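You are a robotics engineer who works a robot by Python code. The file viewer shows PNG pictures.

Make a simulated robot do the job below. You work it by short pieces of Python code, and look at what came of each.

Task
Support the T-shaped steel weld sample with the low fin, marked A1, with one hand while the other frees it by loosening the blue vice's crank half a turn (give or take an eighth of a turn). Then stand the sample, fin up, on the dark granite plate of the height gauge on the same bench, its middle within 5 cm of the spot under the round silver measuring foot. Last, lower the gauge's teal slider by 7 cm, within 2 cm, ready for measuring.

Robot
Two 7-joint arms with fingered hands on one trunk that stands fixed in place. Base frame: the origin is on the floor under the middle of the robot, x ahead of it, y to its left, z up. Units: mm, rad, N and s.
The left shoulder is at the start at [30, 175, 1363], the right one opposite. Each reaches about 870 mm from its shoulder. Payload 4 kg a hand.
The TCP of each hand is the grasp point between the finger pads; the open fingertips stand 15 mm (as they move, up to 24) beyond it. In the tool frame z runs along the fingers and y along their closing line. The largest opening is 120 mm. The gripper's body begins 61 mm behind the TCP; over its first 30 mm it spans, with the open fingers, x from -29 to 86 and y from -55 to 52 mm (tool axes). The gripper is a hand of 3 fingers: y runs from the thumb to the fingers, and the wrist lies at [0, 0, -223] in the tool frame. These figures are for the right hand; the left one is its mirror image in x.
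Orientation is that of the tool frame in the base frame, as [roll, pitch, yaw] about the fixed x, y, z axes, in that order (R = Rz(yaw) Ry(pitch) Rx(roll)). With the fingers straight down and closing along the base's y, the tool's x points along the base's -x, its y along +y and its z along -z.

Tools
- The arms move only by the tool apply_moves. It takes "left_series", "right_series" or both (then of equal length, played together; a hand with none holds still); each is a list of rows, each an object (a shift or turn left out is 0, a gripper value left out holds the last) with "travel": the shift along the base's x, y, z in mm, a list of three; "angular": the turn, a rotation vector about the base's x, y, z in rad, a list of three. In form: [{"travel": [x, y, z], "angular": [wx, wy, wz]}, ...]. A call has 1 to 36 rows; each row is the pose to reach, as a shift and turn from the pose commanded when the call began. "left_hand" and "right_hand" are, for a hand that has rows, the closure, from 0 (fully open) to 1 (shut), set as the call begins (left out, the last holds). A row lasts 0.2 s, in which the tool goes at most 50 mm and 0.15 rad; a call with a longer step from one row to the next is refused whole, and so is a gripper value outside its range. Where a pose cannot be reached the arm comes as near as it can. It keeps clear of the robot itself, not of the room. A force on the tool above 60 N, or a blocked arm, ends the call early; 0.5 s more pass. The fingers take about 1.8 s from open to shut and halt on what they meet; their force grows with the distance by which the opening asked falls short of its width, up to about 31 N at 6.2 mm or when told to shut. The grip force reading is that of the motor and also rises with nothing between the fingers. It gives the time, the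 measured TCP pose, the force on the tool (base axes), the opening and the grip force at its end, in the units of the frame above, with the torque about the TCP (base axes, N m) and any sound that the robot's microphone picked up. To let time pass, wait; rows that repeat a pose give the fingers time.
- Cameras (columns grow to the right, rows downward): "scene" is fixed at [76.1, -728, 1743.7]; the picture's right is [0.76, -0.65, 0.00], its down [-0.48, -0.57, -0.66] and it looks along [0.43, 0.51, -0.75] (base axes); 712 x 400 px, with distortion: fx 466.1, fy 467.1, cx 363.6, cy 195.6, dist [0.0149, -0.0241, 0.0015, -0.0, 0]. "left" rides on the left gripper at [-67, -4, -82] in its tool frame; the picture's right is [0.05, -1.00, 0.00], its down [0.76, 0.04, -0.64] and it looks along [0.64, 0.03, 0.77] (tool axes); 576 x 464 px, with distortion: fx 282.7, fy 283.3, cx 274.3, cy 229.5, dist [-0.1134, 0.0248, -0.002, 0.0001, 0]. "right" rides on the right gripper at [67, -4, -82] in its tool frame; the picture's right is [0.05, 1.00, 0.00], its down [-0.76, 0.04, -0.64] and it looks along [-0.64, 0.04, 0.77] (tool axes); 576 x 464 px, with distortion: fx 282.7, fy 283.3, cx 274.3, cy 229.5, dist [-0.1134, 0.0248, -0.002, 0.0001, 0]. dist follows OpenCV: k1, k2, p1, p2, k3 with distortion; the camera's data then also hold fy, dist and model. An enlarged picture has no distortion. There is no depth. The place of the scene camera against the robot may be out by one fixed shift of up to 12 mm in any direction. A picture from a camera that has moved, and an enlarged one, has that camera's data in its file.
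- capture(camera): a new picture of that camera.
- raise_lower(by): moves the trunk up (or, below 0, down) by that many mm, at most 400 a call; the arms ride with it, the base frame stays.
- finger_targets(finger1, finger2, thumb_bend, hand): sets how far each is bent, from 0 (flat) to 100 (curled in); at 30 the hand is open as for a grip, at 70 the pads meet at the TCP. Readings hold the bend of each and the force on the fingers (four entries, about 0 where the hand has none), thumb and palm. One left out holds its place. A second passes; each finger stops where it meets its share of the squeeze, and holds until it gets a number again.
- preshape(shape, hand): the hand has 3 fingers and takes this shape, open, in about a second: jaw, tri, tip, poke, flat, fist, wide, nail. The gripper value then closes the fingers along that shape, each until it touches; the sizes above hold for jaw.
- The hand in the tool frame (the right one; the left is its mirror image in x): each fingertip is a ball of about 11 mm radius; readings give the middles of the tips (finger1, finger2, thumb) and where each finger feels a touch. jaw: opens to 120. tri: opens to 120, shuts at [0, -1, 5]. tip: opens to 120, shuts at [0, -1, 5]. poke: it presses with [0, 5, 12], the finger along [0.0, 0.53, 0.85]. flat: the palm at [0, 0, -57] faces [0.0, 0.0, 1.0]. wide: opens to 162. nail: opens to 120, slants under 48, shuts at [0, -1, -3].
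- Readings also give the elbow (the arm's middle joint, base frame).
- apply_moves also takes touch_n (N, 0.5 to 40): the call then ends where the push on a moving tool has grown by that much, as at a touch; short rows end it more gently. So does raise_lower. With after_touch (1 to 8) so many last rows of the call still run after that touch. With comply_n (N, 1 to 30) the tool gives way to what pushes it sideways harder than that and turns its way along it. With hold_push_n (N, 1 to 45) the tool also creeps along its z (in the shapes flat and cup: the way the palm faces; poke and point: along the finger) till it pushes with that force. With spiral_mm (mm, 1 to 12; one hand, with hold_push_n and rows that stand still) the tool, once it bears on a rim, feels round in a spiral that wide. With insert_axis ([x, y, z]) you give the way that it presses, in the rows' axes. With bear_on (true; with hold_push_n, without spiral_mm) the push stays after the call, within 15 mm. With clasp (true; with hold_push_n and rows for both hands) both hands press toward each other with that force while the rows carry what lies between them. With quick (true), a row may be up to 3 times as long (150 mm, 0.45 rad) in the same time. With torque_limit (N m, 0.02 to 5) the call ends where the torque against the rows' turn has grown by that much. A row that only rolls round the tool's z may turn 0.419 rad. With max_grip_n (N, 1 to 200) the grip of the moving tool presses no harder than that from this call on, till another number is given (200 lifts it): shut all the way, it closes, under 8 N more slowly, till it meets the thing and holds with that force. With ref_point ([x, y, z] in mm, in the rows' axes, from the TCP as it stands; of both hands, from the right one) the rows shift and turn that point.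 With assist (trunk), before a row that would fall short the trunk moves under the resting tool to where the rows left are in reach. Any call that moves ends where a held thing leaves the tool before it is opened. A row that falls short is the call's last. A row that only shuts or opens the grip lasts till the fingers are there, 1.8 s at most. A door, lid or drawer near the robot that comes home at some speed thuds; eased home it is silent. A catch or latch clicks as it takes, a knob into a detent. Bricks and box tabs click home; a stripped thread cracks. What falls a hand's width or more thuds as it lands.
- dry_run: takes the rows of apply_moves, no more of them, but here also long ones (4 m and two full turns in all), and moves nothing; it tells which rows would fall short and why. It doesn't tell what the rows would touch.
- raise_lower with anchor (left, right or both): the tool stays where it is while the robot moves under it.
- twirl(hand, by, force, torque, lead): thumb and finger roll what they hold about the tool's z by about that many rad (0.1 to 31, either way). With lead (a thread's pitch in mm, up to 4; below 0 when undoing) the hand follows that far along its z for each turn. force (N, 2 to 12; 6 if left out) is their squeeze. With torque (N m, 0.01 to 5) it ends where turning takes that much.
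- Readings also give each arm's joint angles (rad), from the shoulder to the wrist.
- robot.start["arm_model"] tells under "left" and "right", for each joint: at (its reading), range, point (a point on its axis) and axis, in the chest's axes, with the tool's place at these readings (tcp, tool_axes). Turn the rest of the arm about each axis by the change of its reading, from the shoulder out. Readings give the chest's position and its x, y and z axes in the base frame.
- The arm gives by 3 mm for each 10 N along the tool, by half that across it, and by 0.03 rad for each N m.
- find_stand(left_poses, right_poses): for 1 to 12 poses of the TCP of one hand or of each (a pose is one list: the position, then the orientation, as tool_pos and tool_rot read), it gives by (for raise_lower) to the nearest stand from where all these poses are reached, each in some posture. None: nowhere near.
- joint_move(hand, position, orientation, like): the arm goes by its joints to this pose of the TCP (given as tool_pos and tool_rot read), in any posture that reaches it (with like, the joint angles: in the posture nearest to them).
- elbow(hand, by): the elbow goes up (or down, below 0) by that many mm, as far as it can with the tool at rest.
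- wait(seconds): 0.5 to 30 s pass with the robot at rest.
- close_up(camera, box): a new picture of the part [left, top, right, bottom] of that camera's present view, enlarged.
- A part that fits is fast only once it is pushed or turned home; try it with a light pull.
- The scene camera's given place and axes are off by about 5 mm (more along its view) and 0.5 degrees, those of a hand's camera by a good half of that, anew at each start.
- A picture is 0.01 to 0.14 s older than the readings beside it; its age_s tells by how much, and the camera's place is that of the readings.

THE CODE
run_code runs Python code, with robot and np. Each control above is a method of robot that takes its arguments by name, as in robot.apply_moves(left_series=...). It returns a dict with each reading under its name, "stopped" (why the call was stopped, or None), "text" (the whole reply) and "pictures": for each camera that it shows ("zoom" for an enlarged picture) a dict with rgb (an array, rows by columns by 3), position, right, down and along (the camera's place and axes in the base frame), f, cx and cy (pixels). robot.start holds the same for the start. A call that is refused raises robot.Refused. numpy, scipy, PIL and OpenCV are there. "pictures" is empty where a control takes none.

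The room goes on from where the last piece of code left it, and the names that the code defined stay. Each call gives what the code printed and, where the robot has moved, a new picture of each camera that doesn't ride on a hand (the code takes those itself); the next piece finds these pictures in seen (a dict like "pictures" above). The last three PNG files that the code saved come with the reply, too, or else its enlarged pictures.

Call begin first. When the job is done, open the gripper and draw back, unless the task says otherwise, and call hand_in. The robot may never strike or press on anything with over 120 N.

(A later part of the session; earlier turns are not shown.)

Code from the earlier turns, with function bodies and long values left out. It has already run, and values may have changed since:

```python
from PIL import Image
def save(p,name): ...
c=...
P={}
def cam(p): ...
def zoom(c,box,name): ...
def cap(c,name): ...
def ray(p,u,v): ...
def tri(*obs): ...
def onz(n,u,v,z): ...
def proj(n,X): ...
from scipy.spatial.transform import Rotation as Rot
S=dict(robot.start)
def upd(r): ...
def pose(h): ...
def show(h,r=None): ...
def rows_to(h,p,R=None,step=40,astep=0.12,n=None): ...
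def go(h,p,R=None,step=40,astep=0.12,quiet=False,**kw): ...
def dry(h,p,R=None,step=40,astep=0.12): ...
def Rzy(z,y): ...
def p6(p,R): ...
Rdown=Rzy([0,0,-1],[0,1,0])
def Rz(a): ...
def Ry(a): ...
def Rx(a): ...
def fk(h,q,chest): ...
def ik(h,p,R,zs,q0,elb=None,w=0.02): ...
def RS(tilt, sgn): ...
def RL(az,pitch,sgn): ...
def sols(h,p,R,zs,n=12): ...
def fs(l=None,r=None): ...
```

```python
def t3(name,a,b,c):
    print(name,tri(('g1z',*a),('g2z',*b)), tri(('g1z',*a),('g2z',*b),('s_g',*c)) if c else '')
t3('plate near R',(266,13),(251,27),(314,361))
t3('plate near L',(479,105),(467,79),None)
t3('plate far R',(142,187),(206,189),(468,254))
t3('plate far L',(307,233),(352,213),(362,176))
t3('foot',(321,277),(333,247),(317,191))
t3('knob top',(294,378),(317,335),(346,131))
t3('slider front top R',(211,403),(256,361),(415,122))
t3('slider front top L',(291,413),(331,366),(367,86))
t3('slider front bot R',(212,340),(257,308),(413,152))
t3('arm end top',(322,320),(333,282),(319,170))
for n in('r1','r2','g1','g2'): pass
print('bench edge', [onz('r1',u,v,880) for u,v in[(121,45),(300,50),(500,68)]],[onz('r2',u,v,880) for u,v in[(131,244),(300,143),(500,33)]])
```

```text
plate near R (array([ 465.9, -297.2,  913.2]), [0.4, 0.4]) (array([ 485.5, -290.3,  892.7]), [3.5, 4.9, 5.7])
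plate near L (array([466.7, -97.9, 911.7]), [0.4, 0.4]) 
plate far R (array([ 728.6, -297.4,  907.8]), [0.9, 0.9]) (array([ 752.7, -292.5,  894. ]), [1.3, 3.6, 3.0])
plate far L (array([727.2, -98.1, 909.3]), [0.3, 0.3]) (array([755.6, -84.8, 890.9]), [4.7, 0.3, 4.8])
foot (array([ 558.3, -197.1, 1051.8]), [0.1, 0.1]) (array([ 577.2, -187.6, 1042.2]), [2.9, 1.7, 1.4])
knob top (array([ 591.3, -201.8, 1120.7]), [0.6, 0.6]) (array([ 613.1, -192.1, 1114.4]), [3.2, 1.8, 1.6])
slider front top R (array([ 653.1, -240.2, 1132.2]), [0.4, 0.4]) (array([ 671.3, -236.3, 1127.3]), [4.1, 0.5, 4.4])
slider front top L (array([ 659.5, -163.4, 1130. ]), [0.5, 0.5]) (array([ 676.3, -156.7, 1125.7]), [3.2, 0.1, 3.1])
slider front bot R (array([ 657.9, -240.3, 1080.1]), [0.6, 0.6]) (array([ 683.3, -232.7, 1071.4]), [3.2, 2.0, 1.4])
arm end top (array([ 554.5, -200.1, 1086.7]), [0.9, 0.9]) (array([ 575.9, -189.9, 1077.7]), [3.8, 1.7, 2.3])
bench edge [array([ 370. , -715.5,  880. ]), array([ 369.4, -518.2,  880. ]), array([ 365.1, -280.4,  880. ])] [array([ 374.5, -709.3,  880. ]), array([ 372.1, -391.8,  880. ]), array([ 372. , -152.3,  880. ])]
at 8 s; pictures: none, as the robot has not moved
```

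```python
def go(h,p,R=None,step=40,astep=0.12,quiet=False,force=False,**kw):
    rows=rows_to(h,p,R,step,astep)
    assert len(rows)<=36,len(rows)
    t=robot.dry_run(**{h+'_series':rows})['text']
    if 'every row is in reach' not in t:
        print('DRY:',t)
        if not force: raise RuntimeError('not in reach')
    r=upd(robot.apply_moves(**{h+'_series':rows},**kw))
    if not quiet: show(h)
    return r
go('right',[400,-520,1220],Rz(-30)*Ry(-15)*Rdown)
go('right',[520,-570,1260],RS(40,1))
r=upd(robot.raise_lower(by=-200)); show('right'); show('left')
cap('right','r3')
for z in (980,930,880):
    print(z,[ (y,fs([p6([304,y,z],RL(65,15,1))])) for y in (-500,-525,-550)])
```

```text
right stopped: None t 9.9 {'tool_pos': [401.8, -519.3, 1220.4], 'tool_rot': [3.14, 0.26, 2.622], 'ft_force': [-0.6, 0.5, 0.1], 'wrist_torque': [-0.01, 0.0, 0.03], 'opening': 119.8, 'finger_force': 0.1, 'joint angles': [-1.639, -0.532, -2.07, 1.789, -1.044, 0.841, -1.054], 'elbow': [75.0, -439.9, 1562.9]} chest [-0.1, 0.1, 1362.4]
right stopped: None t 12.4 {'tool_pos': [518.9, -571.6, 1259.2], 'tool_rot': [3.141, 0.694, 1.564], 'ft_force': [0.3, -0.7, -0.3], 'wrist_torque': [0.01, -0.03, 0.04], 'opening': 119.8, 'finger_force': 0.0, 'joint angles': [-2.159, -0.946, -2.037, 1.288, -1.868, 1.548, 0.208], 'elbow': [212.7, -439.1, 1462.2]} chest [1.2, -0.8, 1366.4]
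right stopped: None t 15.4 {'tool_pos': [518.3, -571.6, 1059.3], 'tool_rot': [-3.141, 0.694, 1.567], 'ft_force': [0.3, -0.5, 0.5], 'wrist_torque': [0.02, 0.03, 0.06], 'opening': 119.8, 'finger_force': 0.1, 'joint angles': [-2.161, -0.939, -2.04, 1.288, -1.862, 1.546, 0.204], 'elbow': [210.7, -439.5, 1264.8]} chest [-0.2, 0.5, 1163.2]
left stopped: None t 15.4 {'tool_pos': [309.4, -20.8, 1151.4], 'tool_rot': [3.141, 0.001, -3.141], 'ft_force': [-0.6, 0.0, -0.6], 'wrist_torque': [0.0, 0.0, 0.02], 'opening': 119.8, 'finger_force': 0.1, 'joint angles': [-0.906, 0.284, -0.188, 2.028, -0.237, 1.08, 2.428], 'elbow': [116.7, 190.9, 1485.5]} chest [-0.2, 0.5, 1163.2]
r3 {'position': array([ 514.9, -467.9, 1079.5]), 'right': array([ 1.  ,  0.04, -0.03]), 'down': array([ 0.04, -0.18,  0.98]), 'along': array([ 0.03, -0.98, -0.18]), 'f': 282.7, 'cx': 274.3, 'cy': 229.5, 'fy': 283.3, 'dist': array([-0.11,  0.02, -0.  ,  0.  ,  0.  ]), 'model': 'radial', 'age_s': 0.106}
980 [(-500, '-100.0'), (-525, '-100.0'), (-550, '-100.0')]
930 [(-500, '-100.0'), (-525, '-100.0'), (-550, '-100.0')]
880 [(-500, '-200.0'), (-525, '-200.0'), (-550, '-200.0')]
at 15 s; pictures: scene, r3.png
```

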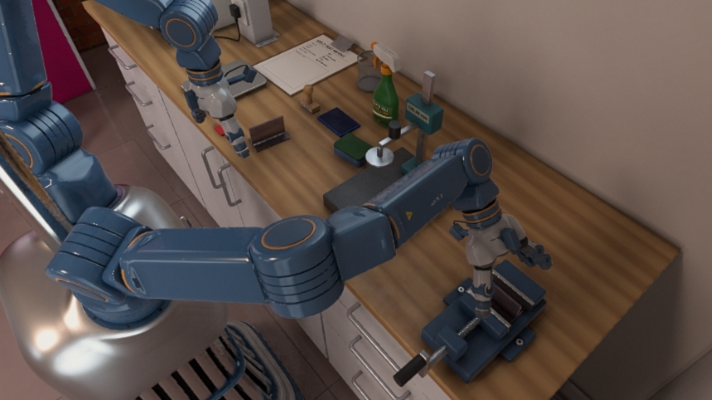

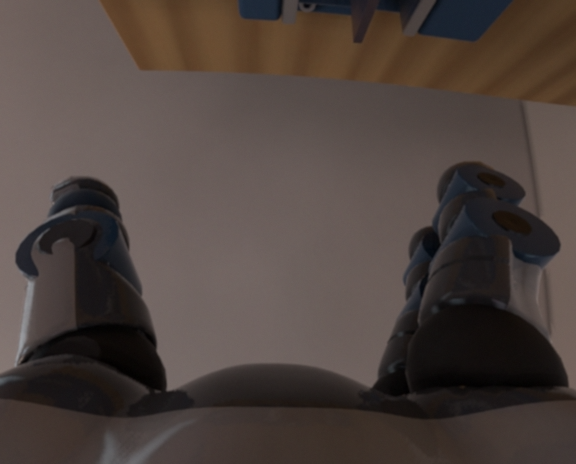

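```python
def arc(az,pitch,sl,angs=(0,90,180),x=304):
    return [p6([x,-549.5+50*np.sin(a),930+50*np.cos(a)],RL(az,pitch,sl)) for a in np.radians(angs)]
rp=[p6([556,-542,945],RS(40,1))]
print('right alone',fs(r=rp))
for sl in (1,-1):
  for az in (55,65,75,85):
    print(sl,az,[(pitch,fs(arc(az,pitch,sl)),fs(arc(az,pitch,sl),rp*3)) for pitch in (-10,0,10,20,35)])
```

```text
right alone 0.0
1 55 [(-10, '-100.0', '-100.0'), (0, '-100.0', '-100.0'), (10, '-100.0', '-100.0'), (20, '0.0', '0.0'), (35, 'None', 'None')]
1 65 [(-10, '-100.0', '-100.0'), (0, '-100.0', '-100.0'), (10, '-100.0', '-100.0'), (20, '-100.0', '-100.0'), (35, 'None', 'None')]
1 75 [(-10, '-100.0', '-100.0'), (0, '-100.0', '-100.0'), (10, '-100.0', '-100.0'), (20, '-100.0', '-100.0'), (35, 'None', 'None')]
1 85 [(-10, '-100.0', '-100.0'), (0, '-100.0', '-100.0'), (10, '-100.0', '-100.0'), (20, '-100.0', '-100.0'), (35, '-100.0', '-100.0')]
-1 55 [(-10, '-100.0', '-100.0'), (0, '-100.0', '-100.0'), (10, 'None', 'None'), (20, '0.0', '0.0'), (35, 'None', 'None')]
-1 65 [(-10, '-100.0', '-100.0'), (0, '-100.0', '-100.0'), (10, '-100.0', '-100.0'), (20, '-100.0', '-100.0'), (35, 'None', 'None')]
-1 75 [(-10, '-200.0', '-200.0'), (0, '-100.0', '-100.0'), (10, '-100.0', '-100.0'), (20, '-100.0', '-100.0'), (35, 'None', 'None')]
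-1 85 [(-10, '-200.0', '-200.0'), (0, '-100.0', '-100.0'), (10, '-100.0', '-100.0'), (20, '-100.0', '-100.0'), (35, '-100.0', '-100.0')]
at 15 s; pictures: scene
```

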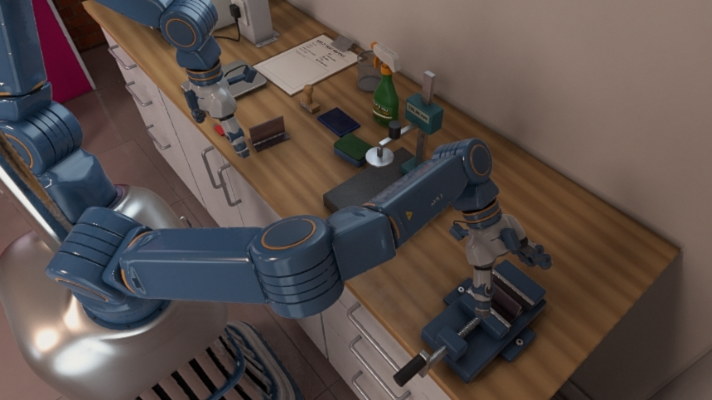

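```python
go('right',[575,-510,1040],RS(12,1))
cap('right','r4')
c=proj('r4',[560,-542,925]); print(c)
zoom('right',[int(c[0]-90),int(c[1]-80),int(c[0]+90),int(c[1]+70)],'r4z')
```

```text
DRY: right hand would fall short: row 4, 5 (row 4: joint 1 at its end (1 is at the shoulder); short by 6.0 mm and 0.035 rad; another posture of the arm reaches the last pose; with assist the robot looks for a place from which the rows are in reach)
right fingertips at the last pose, as now bent (base frame): [[645.0, -497.0, 1032.0], [645.0, -526.0, 1039.0], [503.0, -511.0, 1037.0]]
Traceback (most recent call last):
  File "code18", line 2, in <module>
    go('right',[575,-510,1040],RS(12,1))
    ~~^^^^^^^^^^^^^^^^^^^^^^^^^^^^^^^^^^
  File "code16", line 8, in go
    if not force: raise RuntimeError('not in reach')
                  ^^^^^^^^^^^^^^^^^^^^^^^^^^^^^^^^^^
RuntimeError: not in reach
at 15 s; pictures: scene
```

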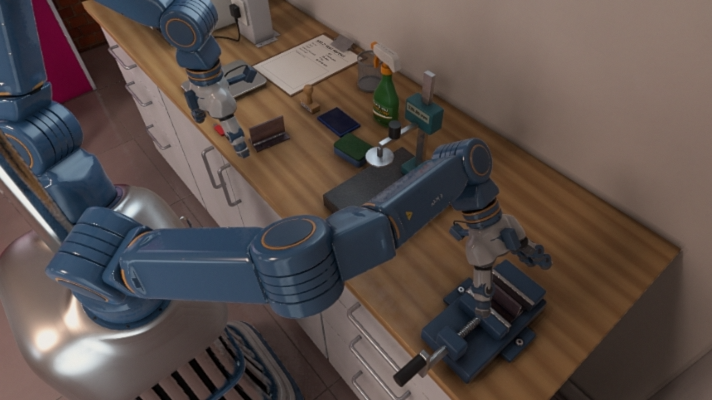

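```python
def RG(tilt,az,sgn=1):  # fingers pointing to azimuth az (deg from +x), tilt from vertical, camera underneath
    return Rz(az+90)*RS(tilt,sgn)
def branch(h,p,R,zs,q0,offs):
    for o in offs:
        sh=np.array([30,-175 if h=='right' else 175,zs]); w=np.array(p)-223*R.as_matrix()[:,2]
        q,e,pts=ik(h,np.array(p,float),R,zs,np.array(q0),elb=(sh+w)/2+200*np.array(o)/np.linalg.norm(o))
        print('  ',o,q,round(e,1),pts[3].round())
qA=S['right_joint angles']; qB=[0.98,0.94,1.1,1.29,-1.86,1.55,0.2]; qC=[0.6,0.94,0.5,1.29,-1.0,1.2,0.2]
for nm,p,R,zs in [('grasp',[556,-542,945],RS(40,1),1080),('place',[545,-198,950],RG(40,0),1163),('place2',[545,-198,950],RG(40,-30),1163)]:
    for q0 in (qA,qC):
        print(nm); branch('right',p,R,zs,q0,[(0,0,1),(-.3,-1,1),(-.3,-1,0.2)])
```

```text
grasp
   (0, 0, 1) [-2.23 -1.17 -1.86  1.18 -2.12  1.68  0.17] 0.3 [ 247. -427. 1117.]
   (-0.3, -1, 1) [-2.23 -1.17 -1.86  1.18 -2.12  1.69  0.17] 0.3 [ 247. -427. 1117.]
   (-0.3, -1, 0.2) [-2.23 -1.17 -1.85  1.17 -2.13  1.69  0.17] 0.1 [ 248. -426. 1116.]
grasp
   (0, 0, 1) [ 0.13  0.85 -0.43  1.17 -0.85  0.91  0.1 ] 0.0 [ 298. -289. 1246.]
   (-0.3, -1, 1) [ 0.68  0.89  0.62  1.17 -1.6   1.34  0.27] 0.0 [ 259. -388. 1200.]
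   (-0.3, -1, 0.2) [ 0.9   1.14  1.23  1.17 -2.07  1.66  0.19] 0.0 [ 248. -425. 1126.]
place
   (0, 0, 1) [-2.23 -1.02 -2.11  2.12 -2.27  0.94 -0.1 ] 0.1 [ 234. -429. 1240.]
   (-0.3, -1, 1) [-2.23 -1.02 -2.11  2.12 -2.27  0.94 -0.1 ] 0.1 [ 234. -429. 1240.]
   (-0.3, -1, 0.2) [-2.14 -1.19 -1.94  2.12 -2.29  1.1  -0.26] 0.0 [ 226. -445. 1183.]
place
   (0, 0, 1) [-0.08  0.67 -0.22  2.12 -2.84  0.38  1.09] 0.1 [ 263. -246. 1393.]
   (-0.3, -1, 1) [ 0.65  0.79  0.67  2.12 -2.32  0.7   0.19] 0.0 [ 246. -378. 1318.]
   (-0.3, -1, 0.2) [ 1.    1.19  1.2   2.12 -2.29  1.1  -0.26] 0.0 [ 226. -445. 1183.]
place2
   (0, 0, 1) [-2.23 -1.45 -1.82  2.08 -2.42  1.64  0.07] 12.1 [ 261. -412. 1112.]
   (-0.3, -1, 1) [-2.23 -1.45 -1.82  2.08 -2.42  1.64  0.07] 12.1 [ 261. -412. 1112.]
   (-0.3, -1, 0.2) [-2.23 -1.45 -1.82  2.08 -2.42  1.64  0.07] 12.1 [ 261. -412. 1112.]
place2
   (0, 0, 1) [-0.48  0.82 -0.48  2.04 -2.02  0.44  1.01] 0.0 [ 273. -145. 1391.]
   (-0.3, -1, 1) [ 0.4   0.86  0.59  2.04 -2.06  1.07  0.56] 0.0 [ 287. -324. 1317.]
   (-0.3, -1, 0.2) [ 0.78  1.25  1.14  2.04 -2.28  1.53  0.25] 0.0 [ 281. -396. 1180.]
at 15 s; pictures: none, as the robot has not moved
```

```python
P['r0']=dict(position=np.array([84.1,-546.3,1369.5]),right=np.array([-0.055,0.9984,0]),down=np.array([0.7651,0.0421,0.6426]),along=np.array([0.6416,0.0354,-0.7663]),f=282.7,fy=283.3,cx=274.3,cy=229.5,dist=P['r1']['dist'])
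print('wall foot',onz('r0',190,90,0),onz('r0',198,160,0))
go('right',[400,-480,1170],RS(15,1))
for q0 in ([0.3,0.3,-0.3,1.9,-0.5,0.8,0.2],):
    branch('right',[400,-480,1170],RS(15,1),1163,q0,[(0,0,1),(-.3,-1,1)])
```

```text
wall foot [ 420.5 -915.2    0. ] [ 774.  -913.7    0. ]
right stopped: None t 16.8 {'tool_pos': [400.5, -480.4, 1170.4], 'tool_rot': [3.136, 0.27, 1.575], 'ft_force': [0.2, -0.8, 0.7], 'wrist_torque': [0.02, 0.0, -0.01], 'opening': 119.8, 'finger_force': 0.2, 'joint angles': [-1.707, -0.632, -1.546, 1.611, -1.246, 1.653, 0.155], 'elbow': [93.4, -445.0, 1351.2]} chest [-0.3, 0.6, 1163.1]
   (0, 0, 1) [-0.48  0.32 -1.12  1.6  -0.25  1.06 -0.48] 0.0 [ 151. -256. 1464.]
   (-0.3, -1, 1) [ 1.36  0.4   1.28  1.6  -1.    1.43  0.04] 0.0 [  92. -399. 1404.]
at 17 s; pictures: scene
```

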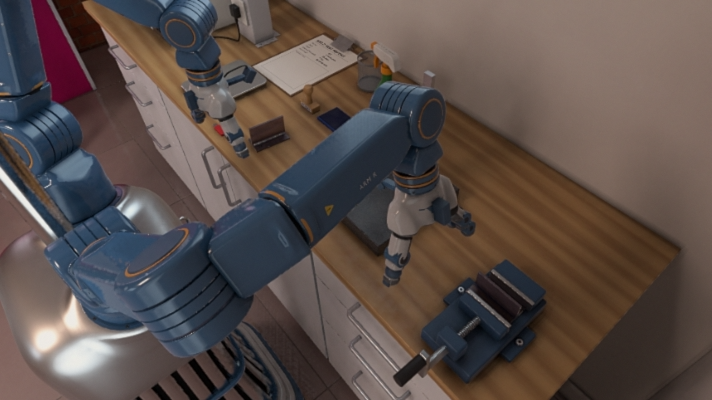

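```python
q0=np.array(S['right_joint angles']); q1=np.array([-0.48,0.32,-1.12,1.6,-0.25,1.06,-0.48])
for s in np.linspace(0,1,6):
    x,M,pts=fk('right',q0+(q1-q0)*s,np.array([0,0,1163.])); print(x.round(),pts[3].round(),pts[5].round())
pp=p6([400,-480,1170],RS(15,1))
r=upd(robot.joint_move(hand='right',position=pp[:3],orientation=pp[3:],like=q1.tolist())); show('right')
```

```text
[ 400. -481. 1171.] [  92. -445. 1351.] [ 399. -421. 1385.]
[ 368. -494. 1214.] [  50. -412. 1399.] [ 357. -437. 1429.]
[ 355. -490. 1242.] [  36. -364. 1439.] [ 338. -431. 1456.]
[ 361. -480. 1248.] [  52. -315. 1466.] [ 344. -418. 1462.]
[ 380. -475. 1225.] [  94. -276. 1476.] [ 369. -413. 1439.]
[ 400. -481. 1171.] [ 151. -257. 1464.] [ 399. -423. 1386.]
right stopped: None t 19.5 {'tool_pos': [399.7, -479.3, 1169.3], 'tool_rot': [3.141, 0.262, 1.571], 'ft_force': [0.3, 0.0, -0.4], 'wrist_torque': [-0.01, -0.02, 0.0], 'opening': 119.8, 'finger_force': 0.1, 'joint angles': [-0.476, 0.316, -1.11, 1.606, -0.258, 1.059, -0.476], 'elbow': [150.4, -257.9, 1466.0]} chest [0.6, 0.2, 1163.2]
at 20 s; pictures: scene
```

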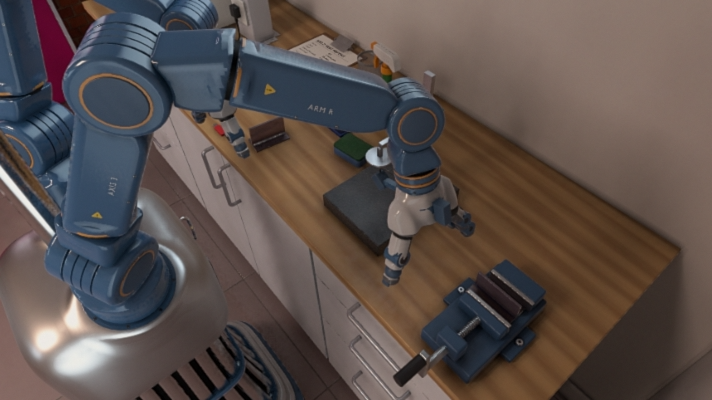

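```python
go('right',[575,-510,1040],RS(12,1))
cap('right','r4')
c=proj('r4',[560,-542,925]); print(c)
zoom('right',[int(c[0]-90),int(c[1]-80),int(c[0]+90),int(c[1]+70)],'r4z')
```

```text
right stopped: None t 21.3 {'tool_pos': [574.9, -510.4, 1041.3], 'tool_rot': [-3.139, 0.212, 1.569], 'ft_force': [0.0, -0.8, 0.9], 'wrist_torque': [0.04, -0.02, -0.01], 'opening': 119.8, 'finger_force': 0.2, 'joint angles': [0.164, 0.995, -0.75, 0.726, 0.138, 1.25, -0.555], 'elbow': [313.7, -297.0, 1288.6]} chest [0.2, 0.4, 1163.2]
r4 {'position': array([ 570.8, -426.9, 1107.4]), 'right': array([ 1.  ,  0.05, -0.01]), 'down': array([ 0.04, -0.61,  0.79]), 'along': array([ 0.03, -0.79, -0.61]), 'f': 282.7, 'cx': 274.3, 'cy': 229.5, 'fy': 283.3, 'dist': array([-0.11,  0.02, -0.  ,  0.  ,  0.  ]), 'model': 'radial', 'age_s': 0.113}
[254.5 126.7]
r4z {'position': array([ 570.8, -426.9, 1107.4]), 'right': array([ 1.  ,  0.05, -0.01]), 'down': array([ 0.04, -0.61,  0.79]), 'along': array([ 0.03, -0.79, -0.61]), 'f': 809.4, 'cx': 350.9, 'cy': 556.5, 'age_s': 0.113} (461, 576, 3)
at 21 s; pictures: scene, r4.png, r4z.png
```

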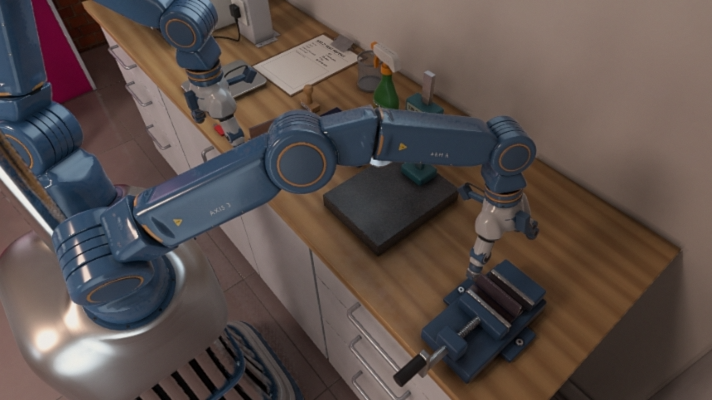

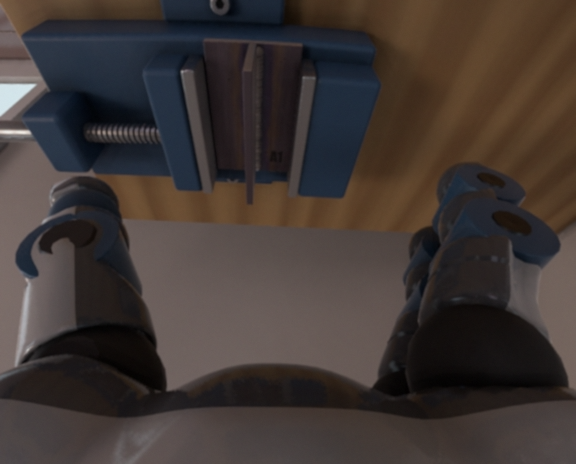

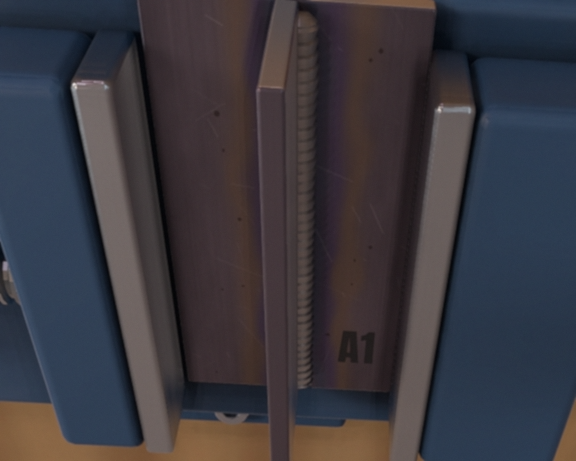

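```python
print('fin L',tri(('r1z',380,292),('r2v',399,308),('r4z',271,88)))
print('fin R',tri(('r1z',166,284),('r2v',173,386),('r4',250,203)))
print('mov L',tri(('r1z',368,204),('r2v',327,221),('r4z',92,85)))
print('fix L',tri(('r1z',351,318),('r2v',415,319),('r4z',455,108)))
print('mov R',tri(('r1z',150,194),('r2v',104,303),('r4z',161,450)))
print('flange near L',tri(('r1z',380,192),('r2v',352,171),('r4',204,41)))
print('flange far L',tri(('r2v',421,262),('r4z',434,8)))
print('fin root',onz('r4z',285,2,915), 'flange R', onz('r4z',187,381,915),onz('r4z',390,391,915))
zoom('right',[75,100,175,165],'r4t')
```

```text
fin L (array([ 557.7, -491.1,  955.9]), [1.6, 2.0, 1.5])
fin R (array([ 558.2, -592.7,  954.4]), [0.9, 1.2, 0.8])
mov L (array([ 520.9, -499.7,  937.4]), [1.9, 2.1, 1.1])
fix L (array([ 592.6, -500.3,  936.2]), [1.9, 2.0, 1.2])
mov R (array([ 520.7, -600.8,  935.6]), [0.9, 0.9, 0.1])
flange near L (array([ 527.5, -490.8,  913.5]), [0.9, 1.3, 1.4])
flange far L (array([ 588.4, -491.3,  915.8]), [2.5, 2.5])
fin root [ 558.  -489.6  915. ] flange R [ 526.8 -591.4  915. ] [ 588.8 -591.6  915. ]
r4t {'position': array([ 570.8, -426.9, 1107.4]), 'right': array([ 1.  ,  0.05, -0.01]), 'down': array([ 0.04, -0.61,  0.79]), 'along': array([ 0.03, -0.79, -0.61]), 'f': 1426.0, 'cx': 1086.5, 'cy': 746.5, 'age_s': 0.113} (461, 576, 3)
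at 21 s; pictures: r4t.png
```

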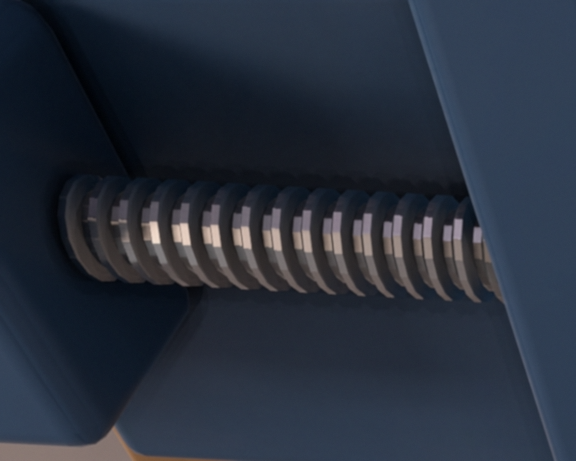

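```python
RSg=RS(25,1); zt=RSg.as_matrix()[:,2]
G=np.array([557.7,-521.5,948.0])
go('right',G-70*zt,RSg,right_hand=0.8)
r=upd(robot.raise_lower(by=-85,anchor='right')); show('right'); show('left')
print(S['right_fingertips'],S['right_bend'])
for a in (0,90,180):
    p=[304,-549.5+50*np.sin(np.radians(a)),930+50*np.cos(np.radians(a))]
    branch('left',p,RL(72,12,1),1078,[-0.7,1.6,0.8,1.17,0.3,-0.5,-1.5],[(1,.3,1),(1,.3,0)])
cap('right','r5')
```

```text
right stopped: None t 22.2 {'tool_pos': [557.5, -493.6, 1010.8], 'tool_rot': [3.141, 0.438, 1.569], 'ft_force': [0.0, -0.2, 0.6], 'wrist_torque': [0.03, -0.01, 0.03], 'opening': 81.5, 'finger_force': 0.2, 'joint angles': [-0.089, 0.965, -0.906, 1.164, -0.009, 0.876, -0.394], 'elbow': [316.5, -233.1, 1324.4]} chest [0.8, 0.1, 1163.2]
right stopped: None t 24.4 {'tool_pos': [558.0, -492.3, 1012.4], 'tool_rot': [3.141, 0.437, 1.567], 'ft_force': [-0.9, 0.7, 0.1], 'wrist_torque': [0.0, -0.03, 0.01], 'opening': 23.6, 'finger_force': 0.1, 'joint angles': [-0.133, 0.867, -0.941, 1.066, -0.03, 1.061, -0.438], 'elbow': [299.2, -239.7, 1269.7]} chest [1.6, 0.5, 1079.8]
left stopped: None t 24.4 {'tool_pos': [309.0, -20.7, 1064.8], 'tool_rot': [3.141, 0.001, -3.141], 'ft_force': [0.3, 0.1, 0.5], 'wrist_torque': [0.03, -0.02, 0.0], 'opening': 119.8, 'finger_force': 0.1, 'joint angles': [-0.906, 0.286, -0.19, 2.033, -0.237, 1.073, 2.428], 'elbow': [113.9, 190.5, 1404.1]} chest [1.6, 0.5, 1079.8]
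[[15.0, 22.0, 4.8], [-15.2, 22.0, 5.1], [-0.1, -23.9, 3.1]] [62.0, 62.0, 62.0]
   (1, 0.3, 1) [-0.8   1.49  0.6   1.26  0.08 -0.53 -0.94] 0.0 [ 249.  -64. 1161.]
   (1, 0.3, 0) [-0.54  1.83  1.21  1.26  0.21 -0.6  -1.81] 0.0 [ 286.  -38. 1052.]
   (1, 0.3, 1) [-0.7   1.49  0.55  1.48 -0.09 -0.69 -0.82] 0.0 [ 274.  -41. 1153.]
   (1, 0.3, 0) [-0.37  1.84  1.1   1.48  0.02 -0.67 -1.65] 0.0 [ 312.    3. 1029.]
   (1, 0.3, 1) [-0.8   1.7   0.54  1.14 -0.15 -0.59 -0.77] 0.0 [ 244.  -82. 1093.]
   (1, 0.3, 0) [-0.53  1.98  1.1   1.14 -0.11 -0.53 -1.53] 0.0 [ 271.  -44. 1002.]
r5 {'position': array([ 553.6, -397.1, 1057.5]), 'right': array([ 1.  ,  0.05, -0.02]), 'down': array([ 0.04, -0.42,  0.91]), 'along': array([ 0.03, -0.91, -0.42]), 'f': 282.7, 'cx': 274.3, 'cy': 229.5, 'fy': 283.3, 'dist': array([-0.11,  0.02, -0.  ,  0.  ,  0.  ]), 'model': 'radial', 'age_s': 0.102}
at 24 s; pictures: scene, r5.png
```

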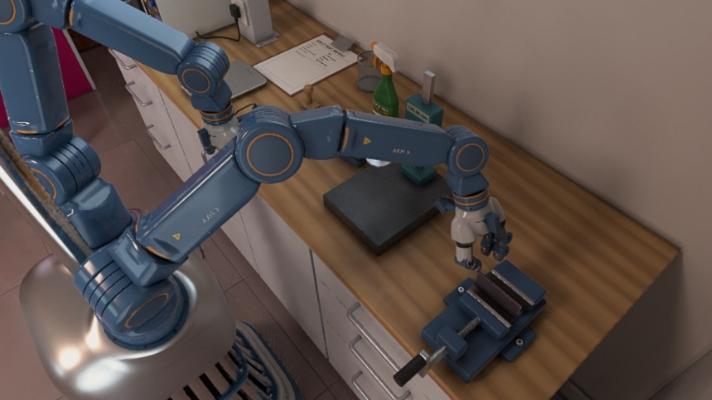

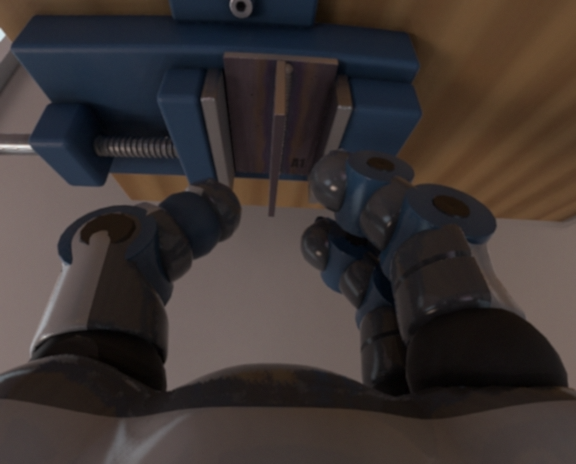

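```python
def ontoolx(h,n,u,v,x):
    p0,R0=pose(h); o,d=ray(P[n],u,v); o=R0.inv().apply(o-p0); d=R0.inv().apply(d)
    return np.round(o+d*(x-o[0])/d[0],1)
print('tip',ontoolx('right','r5',333,179,15),'thumb tip',ontoolx('right','r5',212,208,0))
for x in (26,29,32): print(x,'dip',ontoolx('right','r5',379,163,x),'pip',ontoolx('right','r5',450,206,x), 'rim',ontoolx('right','r5',413,168,x))
for x in (12,15,18): print(x,'thumb joint',ontoolx('right','r5',107,230,x),ontoolx('right','r5',60,250,x))
print('fin L',tri(('r1z',380,292),('r2v',399,308),('r4z',271,88),('r5',280,115)), onz('r5',280,115,955.5), onz('r5',271.5,215,955.5))
```

```text
tip [15.  20.4 12.2] thumb tip [  0.  -26.   10.8]
26 dip [26.  33.2  5.4] pip [ 26.   47.2 -18.6] rim [26.  44.8  3.4]
29 dip [29.  30.5 -0.9] pip [ 29.   43.4 -23.1] rim [29.  41.2 -2.7]
32 dip [32.  27.7 -7.3] pip [ 32.   39.6 -27.7] rim [32.  37.6 -8.9]
12 thumb joint [ 12.  -51.9 -18.9] [ 12.  -61.6 -28.3]
15 thumb joint [ 15.  -49.3 -22.3] [ 15.  -58.5 -31.2]
18 thumb joint [ 18.  -46.7 -25.7] [ 18.  -55.4 -34. ]
fin L (array([ 558. , -491.1,  955.6]), [1.6, 2.1, 1.3, 0.4]) [ 558.3 -490.9  955.5] [ 558.2 -589.5  955.5]
at 24 s; pictures: none, as the robot has not moved
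```

```python
go('left',[300,-30,1090],Rz(-90)*Rdown,astep=0.14)
go('left',[290,-40,1090],Rz(-175)*Rdown,astep=0.14)
RLg=RL(72,12,1); zl=RLg.as_matrix()[:,2]
H=np.array([304,-549.5,980.])
print(H-100*zl)
dry('left',H-100*zl,RLg)
dry('left',[285,-300,1030],RL(80,45,1))
```

```text
left stopped: None t 27.3 {'tool_pos': [301.4, -30.4, 1088.4], 'tool_rot': [3.14, 0.001, 1.568], 'ft_force': [0.0, 0.3, -0.6], 'wrist_torque': [0.04, 0.02, 0.02], 'opening': 119.8, 'finger_force': 0.0, 'joint angles': [-0.737, 0.262, 0.061, 1.984, -0.283, 1.166, 0.942], 'elbow': [118.2, 201.9, 1397.3]} chest [1.5, 0.5, 1079.7]
left stopped: None t 30.0 {'tool_pos': [289.5, -40.2, 1090.7], 'tool_rot': [-3.141, 0.001, 0.091], 'ft_force': [-0.1, -0.6, -0.2], 'wrist_torque': [0.0, 0.01, 0.02], 'opening': 119.8, 'finger_force': 0.0, 'joint angles': [-0.581, 0.272, 0.284, 1.991, -0.325, 1.182, -0.445], 'elbow': [128.8, 212.6, 1400.8]} chest [1.5, 0.5, 1079.7]
[ 273.77 -456.47 1000.79]
left hand would fall short: row 7, 8, 9, 10, 11, 12 (row 7: the arm would meet the other arm; short by 33.0 mm and 0.105 rad; another posture of the arm reaches the last pose; with assist the robot looks for a place from which the rows are in reach)
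left fingertips at the last pose, as now bent (base frame): [[260.0, -481.0, 1069.0], [289.0, -472.0, 1071.0], [274.0, -443.0, 931.0]]
left hand would fall short: row 6, 7 (row 6: the arm would meet the other arm; short by 6.0 mm and 0.017 rad; the last pose is in reach with the trunk moved by 50.0 mm; with assist the robot looks for a place from which the rows are in reach)
left fingertips at the last pose, as now bent (base frame): [[270.0, -355.0, 1076.0], [299.0, -352.0, 1079.0], [284.0, -250.0, 979.0]]
at 30 s; pictures: scene
```

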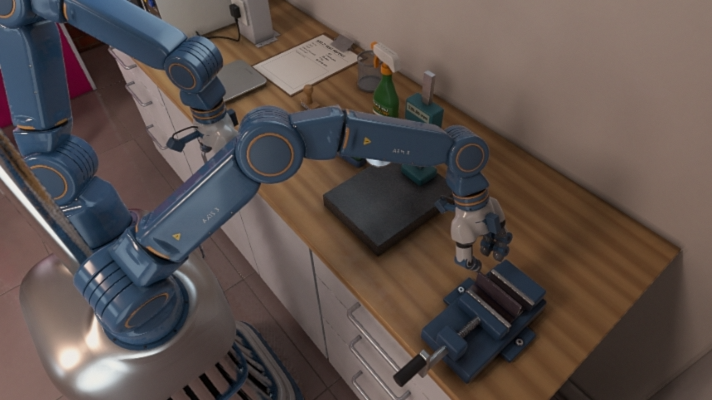

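```python
def rows_path(h,wps,step=40,astep=0.12):
    p0,R0=pose(h); rows=[]; pa,Ra=p0,R0
    for p,R in wps:
        p=np.array(p,float); w=(R*Ra.inv()).as_rotvec()
        n=int(max(1,np.ceil(np.linalg.norm(p-pa)/step),np.ceil(np.linalg.norm(w)/astep)))
        for i in range(1,n+1):
            Ri=Rot.from_rotvec(w*i/n)*Ra
            rows.append({'travel':(pa+(p-pa)*i/n-p0).tolist(),'angular':(Ri*R0.inv()).as_rotvec().tolist()})
        pa,Ra=p,R
    return rows
def dryp(h,wps,**k):
    rows=rows_path(h,wps,**k); t=robot.dry_run(**{h+'_series':rows})['text']; print(len(rows),t); return 'every row is in reach' in t
W1=([300,-190,990],RL(85,15,1)); W2=(H-100*zl,RLg)
dryp('left',[W1]); dryp('left',[W1,W2]); dryp('left',[W1,W2,(H,RLg),(H+[0,50,-50],RLg),(H+[0,0,-100],RLg)])
```

```text
11 every row is in reach
left fingertips at the last pose, as now bent (base frame): [[284.0, -214.0, 1058.0], [314.0, -212.0, 1059.0], [299.0, -174.0, 921.0]]
18 every row is in reach
left fingertips at the last pose, as now bent (base frame): [[260.0, -481.0, 1069.0], [289.0, -472.0, 1071.0], [274.0, -443.0, 931.0]]
25 every row is in reach
left fingertips at the last pose, as now bent (base frame): [[290.0, -574.0, 949.0], [319.0, -565.0, 951.0], [304.0, -536.0, 811.0]]
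at 30 s; pictures: scene
```

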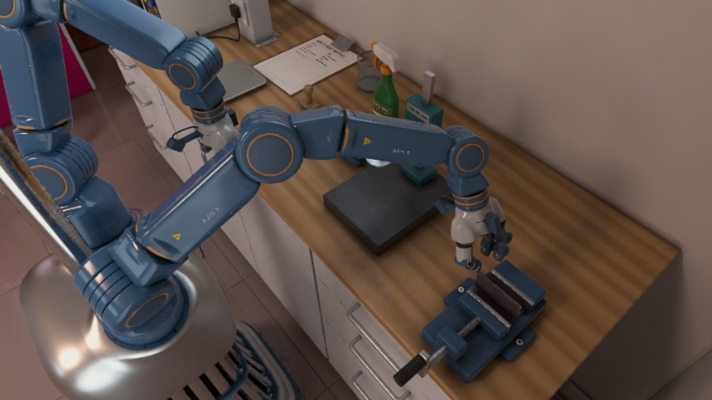

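```python
go('left',*W1)
go('left',*W2)
cap('left','l1')
print(proj('l1',[284,-550,980]),proj('l1',[342,-550,994]))
```

```text
left stopped: None t 32.7 {'tool_pos': [299.8, -187.7, 992.5], 'tool_rot': [1.832, -0.028, 0.085], 'ft_force': [-0.1, 1.0, 0.1], 'wrist_torque': [-0.03, 0.02, 0.05], 'opening': 119.8, 'finger_force': 0.0, 'joint angles': [0.49, 1.234, 1.072, 2.426, 0.059, -0.36, -1.604], 'elbow': [327.5, 323.1, 1124.5]} chest [-0.6, -0.6, 1079.3]
left stopped: None t 34.6 {'tool_pos': [272.0, -459.1, 1000.1], 'tool_rot': [1.789, -0.061, 0.299], 'ft_force': [-0.5, 0.3, -0.2], 'wrist_torque': [-0.03, -0.02, 0.03], 'opening': 119.8, 'finger_force': 0.0, 'joint angles': [-0.354, 1.618, 1.087, 1.768, 0.188, -0.834, -1.604], 'elbow': [328.4, 30.2, 1096.2]} chest [-0.6, -0.2, 1079.6]
l1 {'position': array([ 184.7, -401.9, 1010.6]), 'right': array([ 0.04,  0.24, -0.97]), 'down': array([0.54, 0.81, 0.23]), 'along': array([ 0.84, -0.53, -0.09]), 'f': 282.7, 'cx': 274.3, 'cy': 229.5, 'fy': 283.3, 'dist': array([-0.11,  0.02, -0.  ,  0.  ,  0.  ]), 'model': 'radial', 'age_s': 0.117}
[272.  104.9] [257.9 176.7]
at 35 s; pictures: scene, l1.png
```

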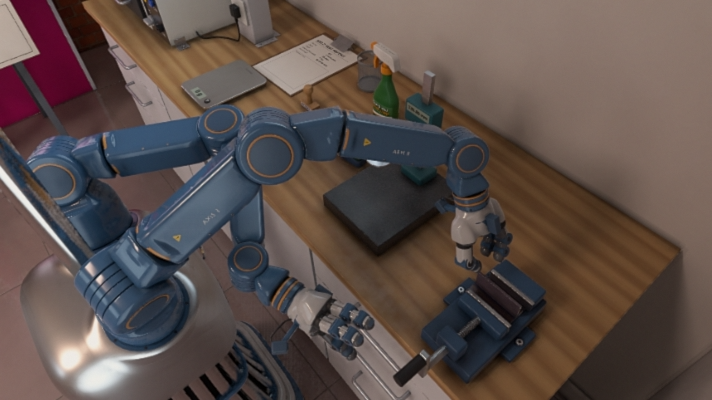

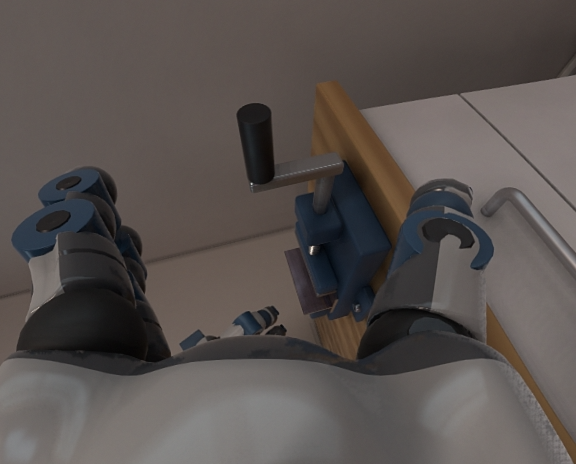

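```python
zoom('left',[215,90,385,230],'l1z')
```

```text
l1z {'position': array([ 184.7, -401.9, 1010.6]), 'right': array([ 0.04,  0.24, -0.97]), 'down': array([0.54, 0.81, 0.23]), 'along': array([ 0.84, -0.53, -0.09]), 'f': 894.5, 'cx': 201.9, 'cy': 458.9, 'age_s': 0.117} (461, 576, 3)
at 35 s; pictures: l1z.png
```

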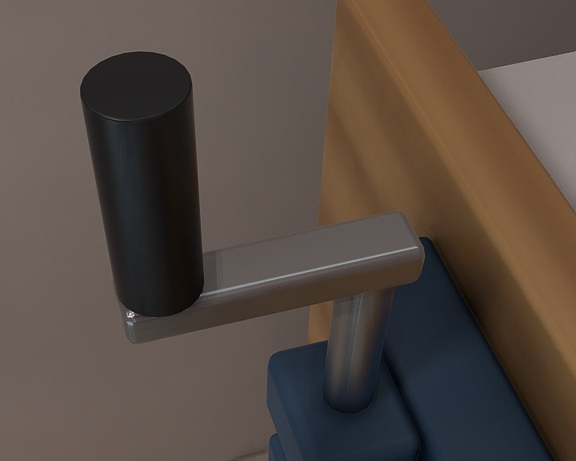

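```python
print('handle end',tri(('l1z',136,87),('r2c',66,107),('r_v',286,47)))
print('handle base',tri(('l1z',161,288),('r2c',230,263)))
print('arm top corner',tri(('l1z',130,316),('r2c',243,275)))
print('arm bottom corner',tri(('l1z',419,247),('r2c',312,113)))
print('spindle at block',tri(('l1z',349,395),('r2c',418,272),('r1c',286,366)))
def ony(n,u,v,y):
    o,d=ray(P[n],u,v); return np.round(o+d*(y-o[1])/d[1],1)
print([ony('l1z',u,v,-549.5) for u,v in [(136,87),(80,90),(192,84),(161,288),(349,395),(362,298)]])
print([ony('l1z',u,v,-541.5) for u,v in [(127,316),(421,247),(131,343),(421,278)]])
```

```text
handle end (array([ 282.5, -547.2,  988.7]), [4.2, 2.9, 4.6])
handle base (array([ 336.9, -545. ,  991.7]), [0.5, 0.5])
arm top corner (array([ 337.5, -538.3, 1000. ]), [1.2, 1.2])
arm bottom corner (array([ 334.1, -535.6,  932.1]), [2.5, 2.5])
spindle at block (array([ 398.5, -547.3,  937.9]), [2.0, 3.0, 2.8])
[array([ 287.3, -549.5,  991.5]), array([ 285.7, -549.5, 1001.9]), array([ 288.9, -549.5,  980.9]), array([ 341. , -549.5,  991.3]), array([ 402.8, -549.5,  938.6]), array([ 360.2, -549.5,  939.3])]
[array([ 339.2, -541.5, 1000.9]), array([ 337.3, -541.5,  930.1]), array([ 348.7, -541.5, 1001.1]), array([ 348.1, -541.5,  928.2])]
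at 35 s; pictures: none, as the robot has not moved
```

```python
from PIL import ImageDraw
def overlay(n,pts,name=None,lines=()):
    im=Image.fromarray(np.asarray(P[n]['rgb']).astype(np.uint8)); d=ImageDraw.Draw(im)
    for X in pts:
        u,v=proj(n,X); d.line([u-4,v,u+4,v],fill=(255,0,0)); d.line([u,v-4,u,v+4],fill=(255,0,0))
    for L in lines:
        d.line([tuple(proj(n,X)) for X in L],fill=(0,255,0))
    im.save((name or n+'_o')+'.png')
zoom('left',[265,215,395,340],'l1v')
overlay('l1v',[[555.5,-491,955.5],[555.5,-592.5,955.5],[520.9,-500,937],[520.7,-600.8,936],[534,-476.4,892.5],[527.5,-490.8,914]])
zoom('right',[0,85,200,205],'r5s')
print([ony('r5',u,v,-550) for u,v in [(5,143),(30,143),(100,146),(170,148)]])
print([ony('r4',u,v,-550) for u,v in [(5,130),(28,130),(90,132),(155,134)]])
```

```text
l1v {'position': array([ 184.7, -401.9, 1010.6]), 'right': array([ 0.04,  0.24, -0.97]), 'down': array([0.54, 0.81, 0.23]), 'along': array([ 0.84, -0.53, -0.09]), 'f': 1004.6, 'cx': 81.6, 'cy': 52.1, 'age_s': 0.117} (461, 576, 3)
r5s {'position': array([ 552.8, -396.6, 1057.2]), 'right': array([ 1.  ,  0.05, -0.02]), 'down': array([ 0.04, -0.42,  0.91]), 'along': array([ 0.03, -0.91, -0.42]), 'f': 694.7, 'cx': 760.0, 'cy': 459.1, 'age_s': 0.12} (461, 576, 3)
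[array([ 358.2, -550. ,  925.2]), array([ 378.6, -550. ,  924.9]), array([ 434.4, -550. ,  926.9]), array([ 485.5, -550. ,  927.3])]
[array([ 358.8, -550. ,  923.4]), array([ 379. , -550. ,  923.1]), array([ 433. , -550. ,  925.2]), array([ 485.2, -550. ,  926.5])]
at 35 s; pictures: l1v.png, l1v_o.png, r5s.png
```

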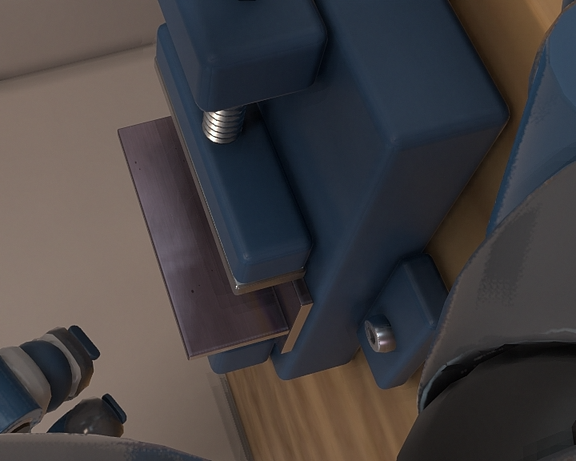

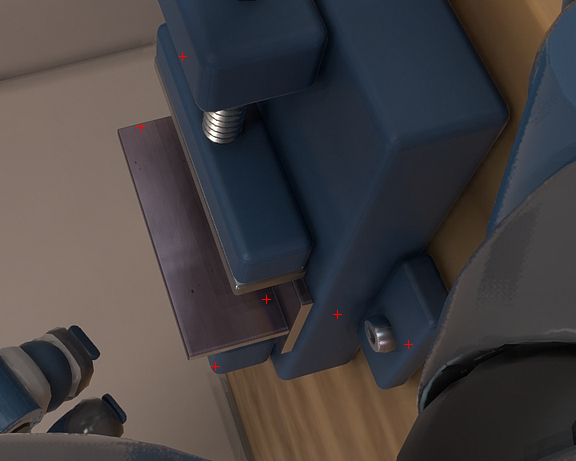

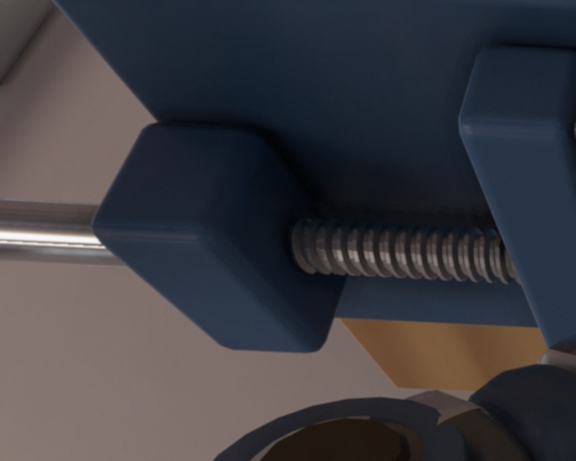

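```python
def tips(h):
    p0,R0=pose(h); return [p0+R0.apply(t) for t in S[h+'_fingertips']]
def ball(n,X,r=11):
    p=P[n]; d=np.array(X)-p['position']; d/=np.linalg.norm(d); a=np.cross(d,[0.1,0.2,1]); a/=np.linalg.norm(a); b=np.cross(d,a)
    return [np.array(X)+r*(a*np.cos(t)+b*np.sin(t)) for t in np.linspace(0,2*np.pi,25)]
zoom('right',[170,130,400,290],'r5f'); overlay('r5f',tips('right'),lines=[ball('r5f',X) for X in tips('right')])
zoom('left',[215,280,315,360],'l1f'); overlay('l1f',tips('right'),lines=[ball('l1f',X) for X in tips('right')])
cap('left','l1'); overlay('l1',tips('left'),lines=[ball('l1',X) for X in tips('left')])
for n in ('r5f_o','l1f_o','l1_o'): Image.open(n+'.png').save(n+'2.png')
print(tips('right'))
```

```text
r5f {'position': array([ 552.8, -396.6, 1057.2]), 'right': array([ 1.  ,  0.05, -0.02]), 'down': array([ 0.04, -0.42,  0.91]), 'along': array([ 0.03, -0.91, -0.42]), 'f': 685.7, 'cx': 260.2, 'cy': 279.3, 'age_s': 0.12} (461, 576, 3)
l1f {'position': array([ 184.7, -401.9, 1010.6]), 'right': array([ 0.04,  0.24, -0.97]), 'down': array([0.54, 0.81, 0.23]), 'along': array([ 0.84, -0.53, -0.09]), 'f': 1552.6, 'cx': 340.8, 'cy': -278.1, 'age_s': 0.117} (461, 576, 3)
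l1 {'position': array([ 184.7, -401.9, 1010.6]), 'right': array([ 0.04,  0.24, -0.97]), 'down': array([0.54, 0.81, 0.23]), 'along': array([ 0.84, -0.53, -0.09]), 'f': 282.7, 'cx': 274.3, 'cy': 229.5, 'fy': 283.3, 'dist': array([-0.11,  0.02, -0.  ,  0.  ,  0.  ]), 'model': 'radial', 'age_s': 0.117}
[array([ 579.56, -480.3 , 1001.25]), array([ 579.45, -507.79, 1013.76]), array([ 533.6 , -493.14, 1009.08])]
at 35 s; pictures: r5f_o2.png, l1f_o2.png, l1_o2.png
```

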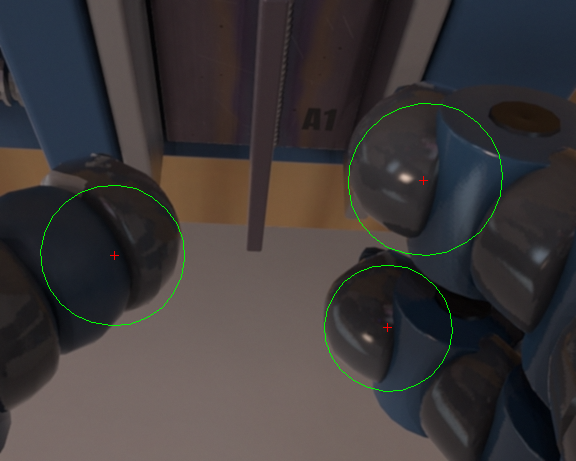

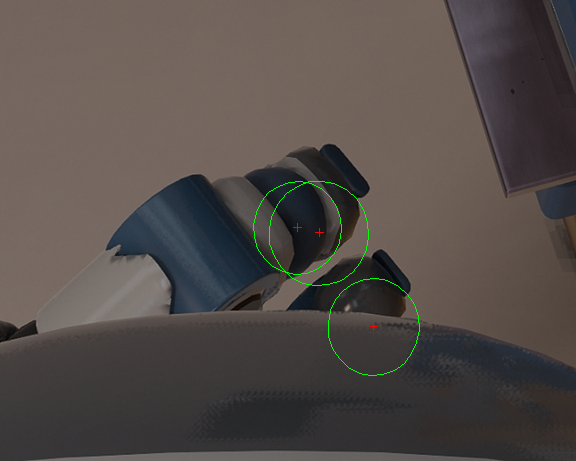

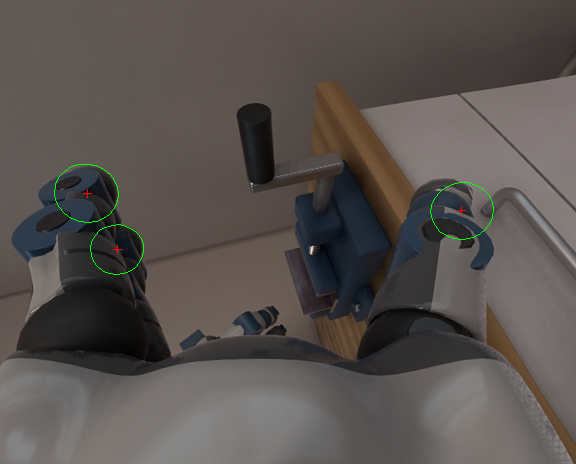

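```python
go('right',[535.7,-521.5,996],RSg)
r=go('right',[535.7,-521.5,970],RSg,step=2,touch_n=2); print(r['text'])
print(tips('right'))
```

```text
right stopped: None t 35.5 {'tool_pos': [535.5, -522.0, 996.4], 'tool_rot': [-3.14, 0.435, 1.578], 'ft_force': [0.1, 0.1, 0.3], 'wrist_torque': [0.01, -0.05, -0.02], 'opening': 23.7, 'finger_force': 0.0, 'joint angles': [-0.094, 0.831, -0.937, 1.152, -0.037, 0.97, -0.492], 'elbow': [293.7, -251.2, 1272.4]} chest [-0.4, -0.5, 1079.6]
right stopped: stopped in row 9 (right hand): the force on the tool changed by as much as was asked; the commanded pose now lies on the row's line, as far along as the tool got t 37.7 {'tool_pos': [535.2, -521.8, 982.9], 'tool_rot': [3.14, 0.437, 1.574], 'ft_force': [-1.0, 0.0, 0.3], 'wrist_torque': [0.01, 0.01, -0.04], 'opening': 23.9, 'finger_force': 0.0, 'joint angles': [-0.084, 0.848, -0.929, 1.159, -0.033, 0.948, -0.48], 'elbow': [293.6, -249.4, 1265.9]} chest [-0.5, -0.5, 1079.6]
t: 37.7
left_tool_pos: [272.8, -458.2, 1000.3]
left_tool_rot: [1.784, -0.065, 0.299]
left_ft_force: [-0.2, -0.7, 0.5]
left_wrist_torque: [-0.01, -0.02, 0.01]
left_opening: 119.8
left_finger_force: 0.0
left_shape: jaw
left_bend: [30.0, 30.0, 30.0]
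left_finger forces: [0.0, 0.0, 0.1, 0.0, 0.0, 0.1]
left_fingertips: [[-14.6, 70.4, 4.9], [15.0, 70.7, 5.2], [-0.4, -72.2, 2.8]]
left_joint angles: [-0.353, 1.621, 1.086, 1.766, 0.175, -0.833, -1.602]
left_elbow: [330.6, 26.0, 1095.1]
right_tool_pos: [535.2, -521.8, 982.9]
right_tool_rot: [3.14, 0.437, 1.574]
right_ft_force: [-1.0, 0.0, 0.3]
right_wrist_torque: [0.01, 0.01, -0.04]
right_opening: 23.9
right_finger_force: 0.0
right_shape: jaw
right_bend: [63.0, 62.0, 62.0]
right_finger forces: [0.8, 0.0, 0.0, 0.0, 0.0, 0.1]
right_fingertips: [[15.0, 22.0, 4.8], [-15.2, 22.0, 5.1], [-0.1, -23.9, 3.1]]
right_touch: [[20.8, 19.9, 16.2], -, -]
right_joint angles: [-0.084, 0.848, -0.929, 1.159, -0.033, 0.948, -0.48]
right_elbow: [293.6, -249.4, 1265.9]
right joints allow a turn about the tool's z of: [3.84, -2.793]
trunk travel left (down, up): [-140.0, 400.0]
chest position: [-0.5, -0.5, 1079.6]
chest axes: [[1.0, -0.0001, -0.0003], [0.0001, 1.0, 0.0], [0.0003, 0.0, 1.0]]
stopped in row 9 (right hand): the force on the tool changed by as much as was asked; the commanded pose now lies on the row's line, as far along as the tool got
[array([ 557.17, -510.16,  972.23]), array([ 557.26, -537.64,  984.74]), array([ 511.31, -523.3 ,  980.1 ])]
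at 38 s; pictures: scene
```

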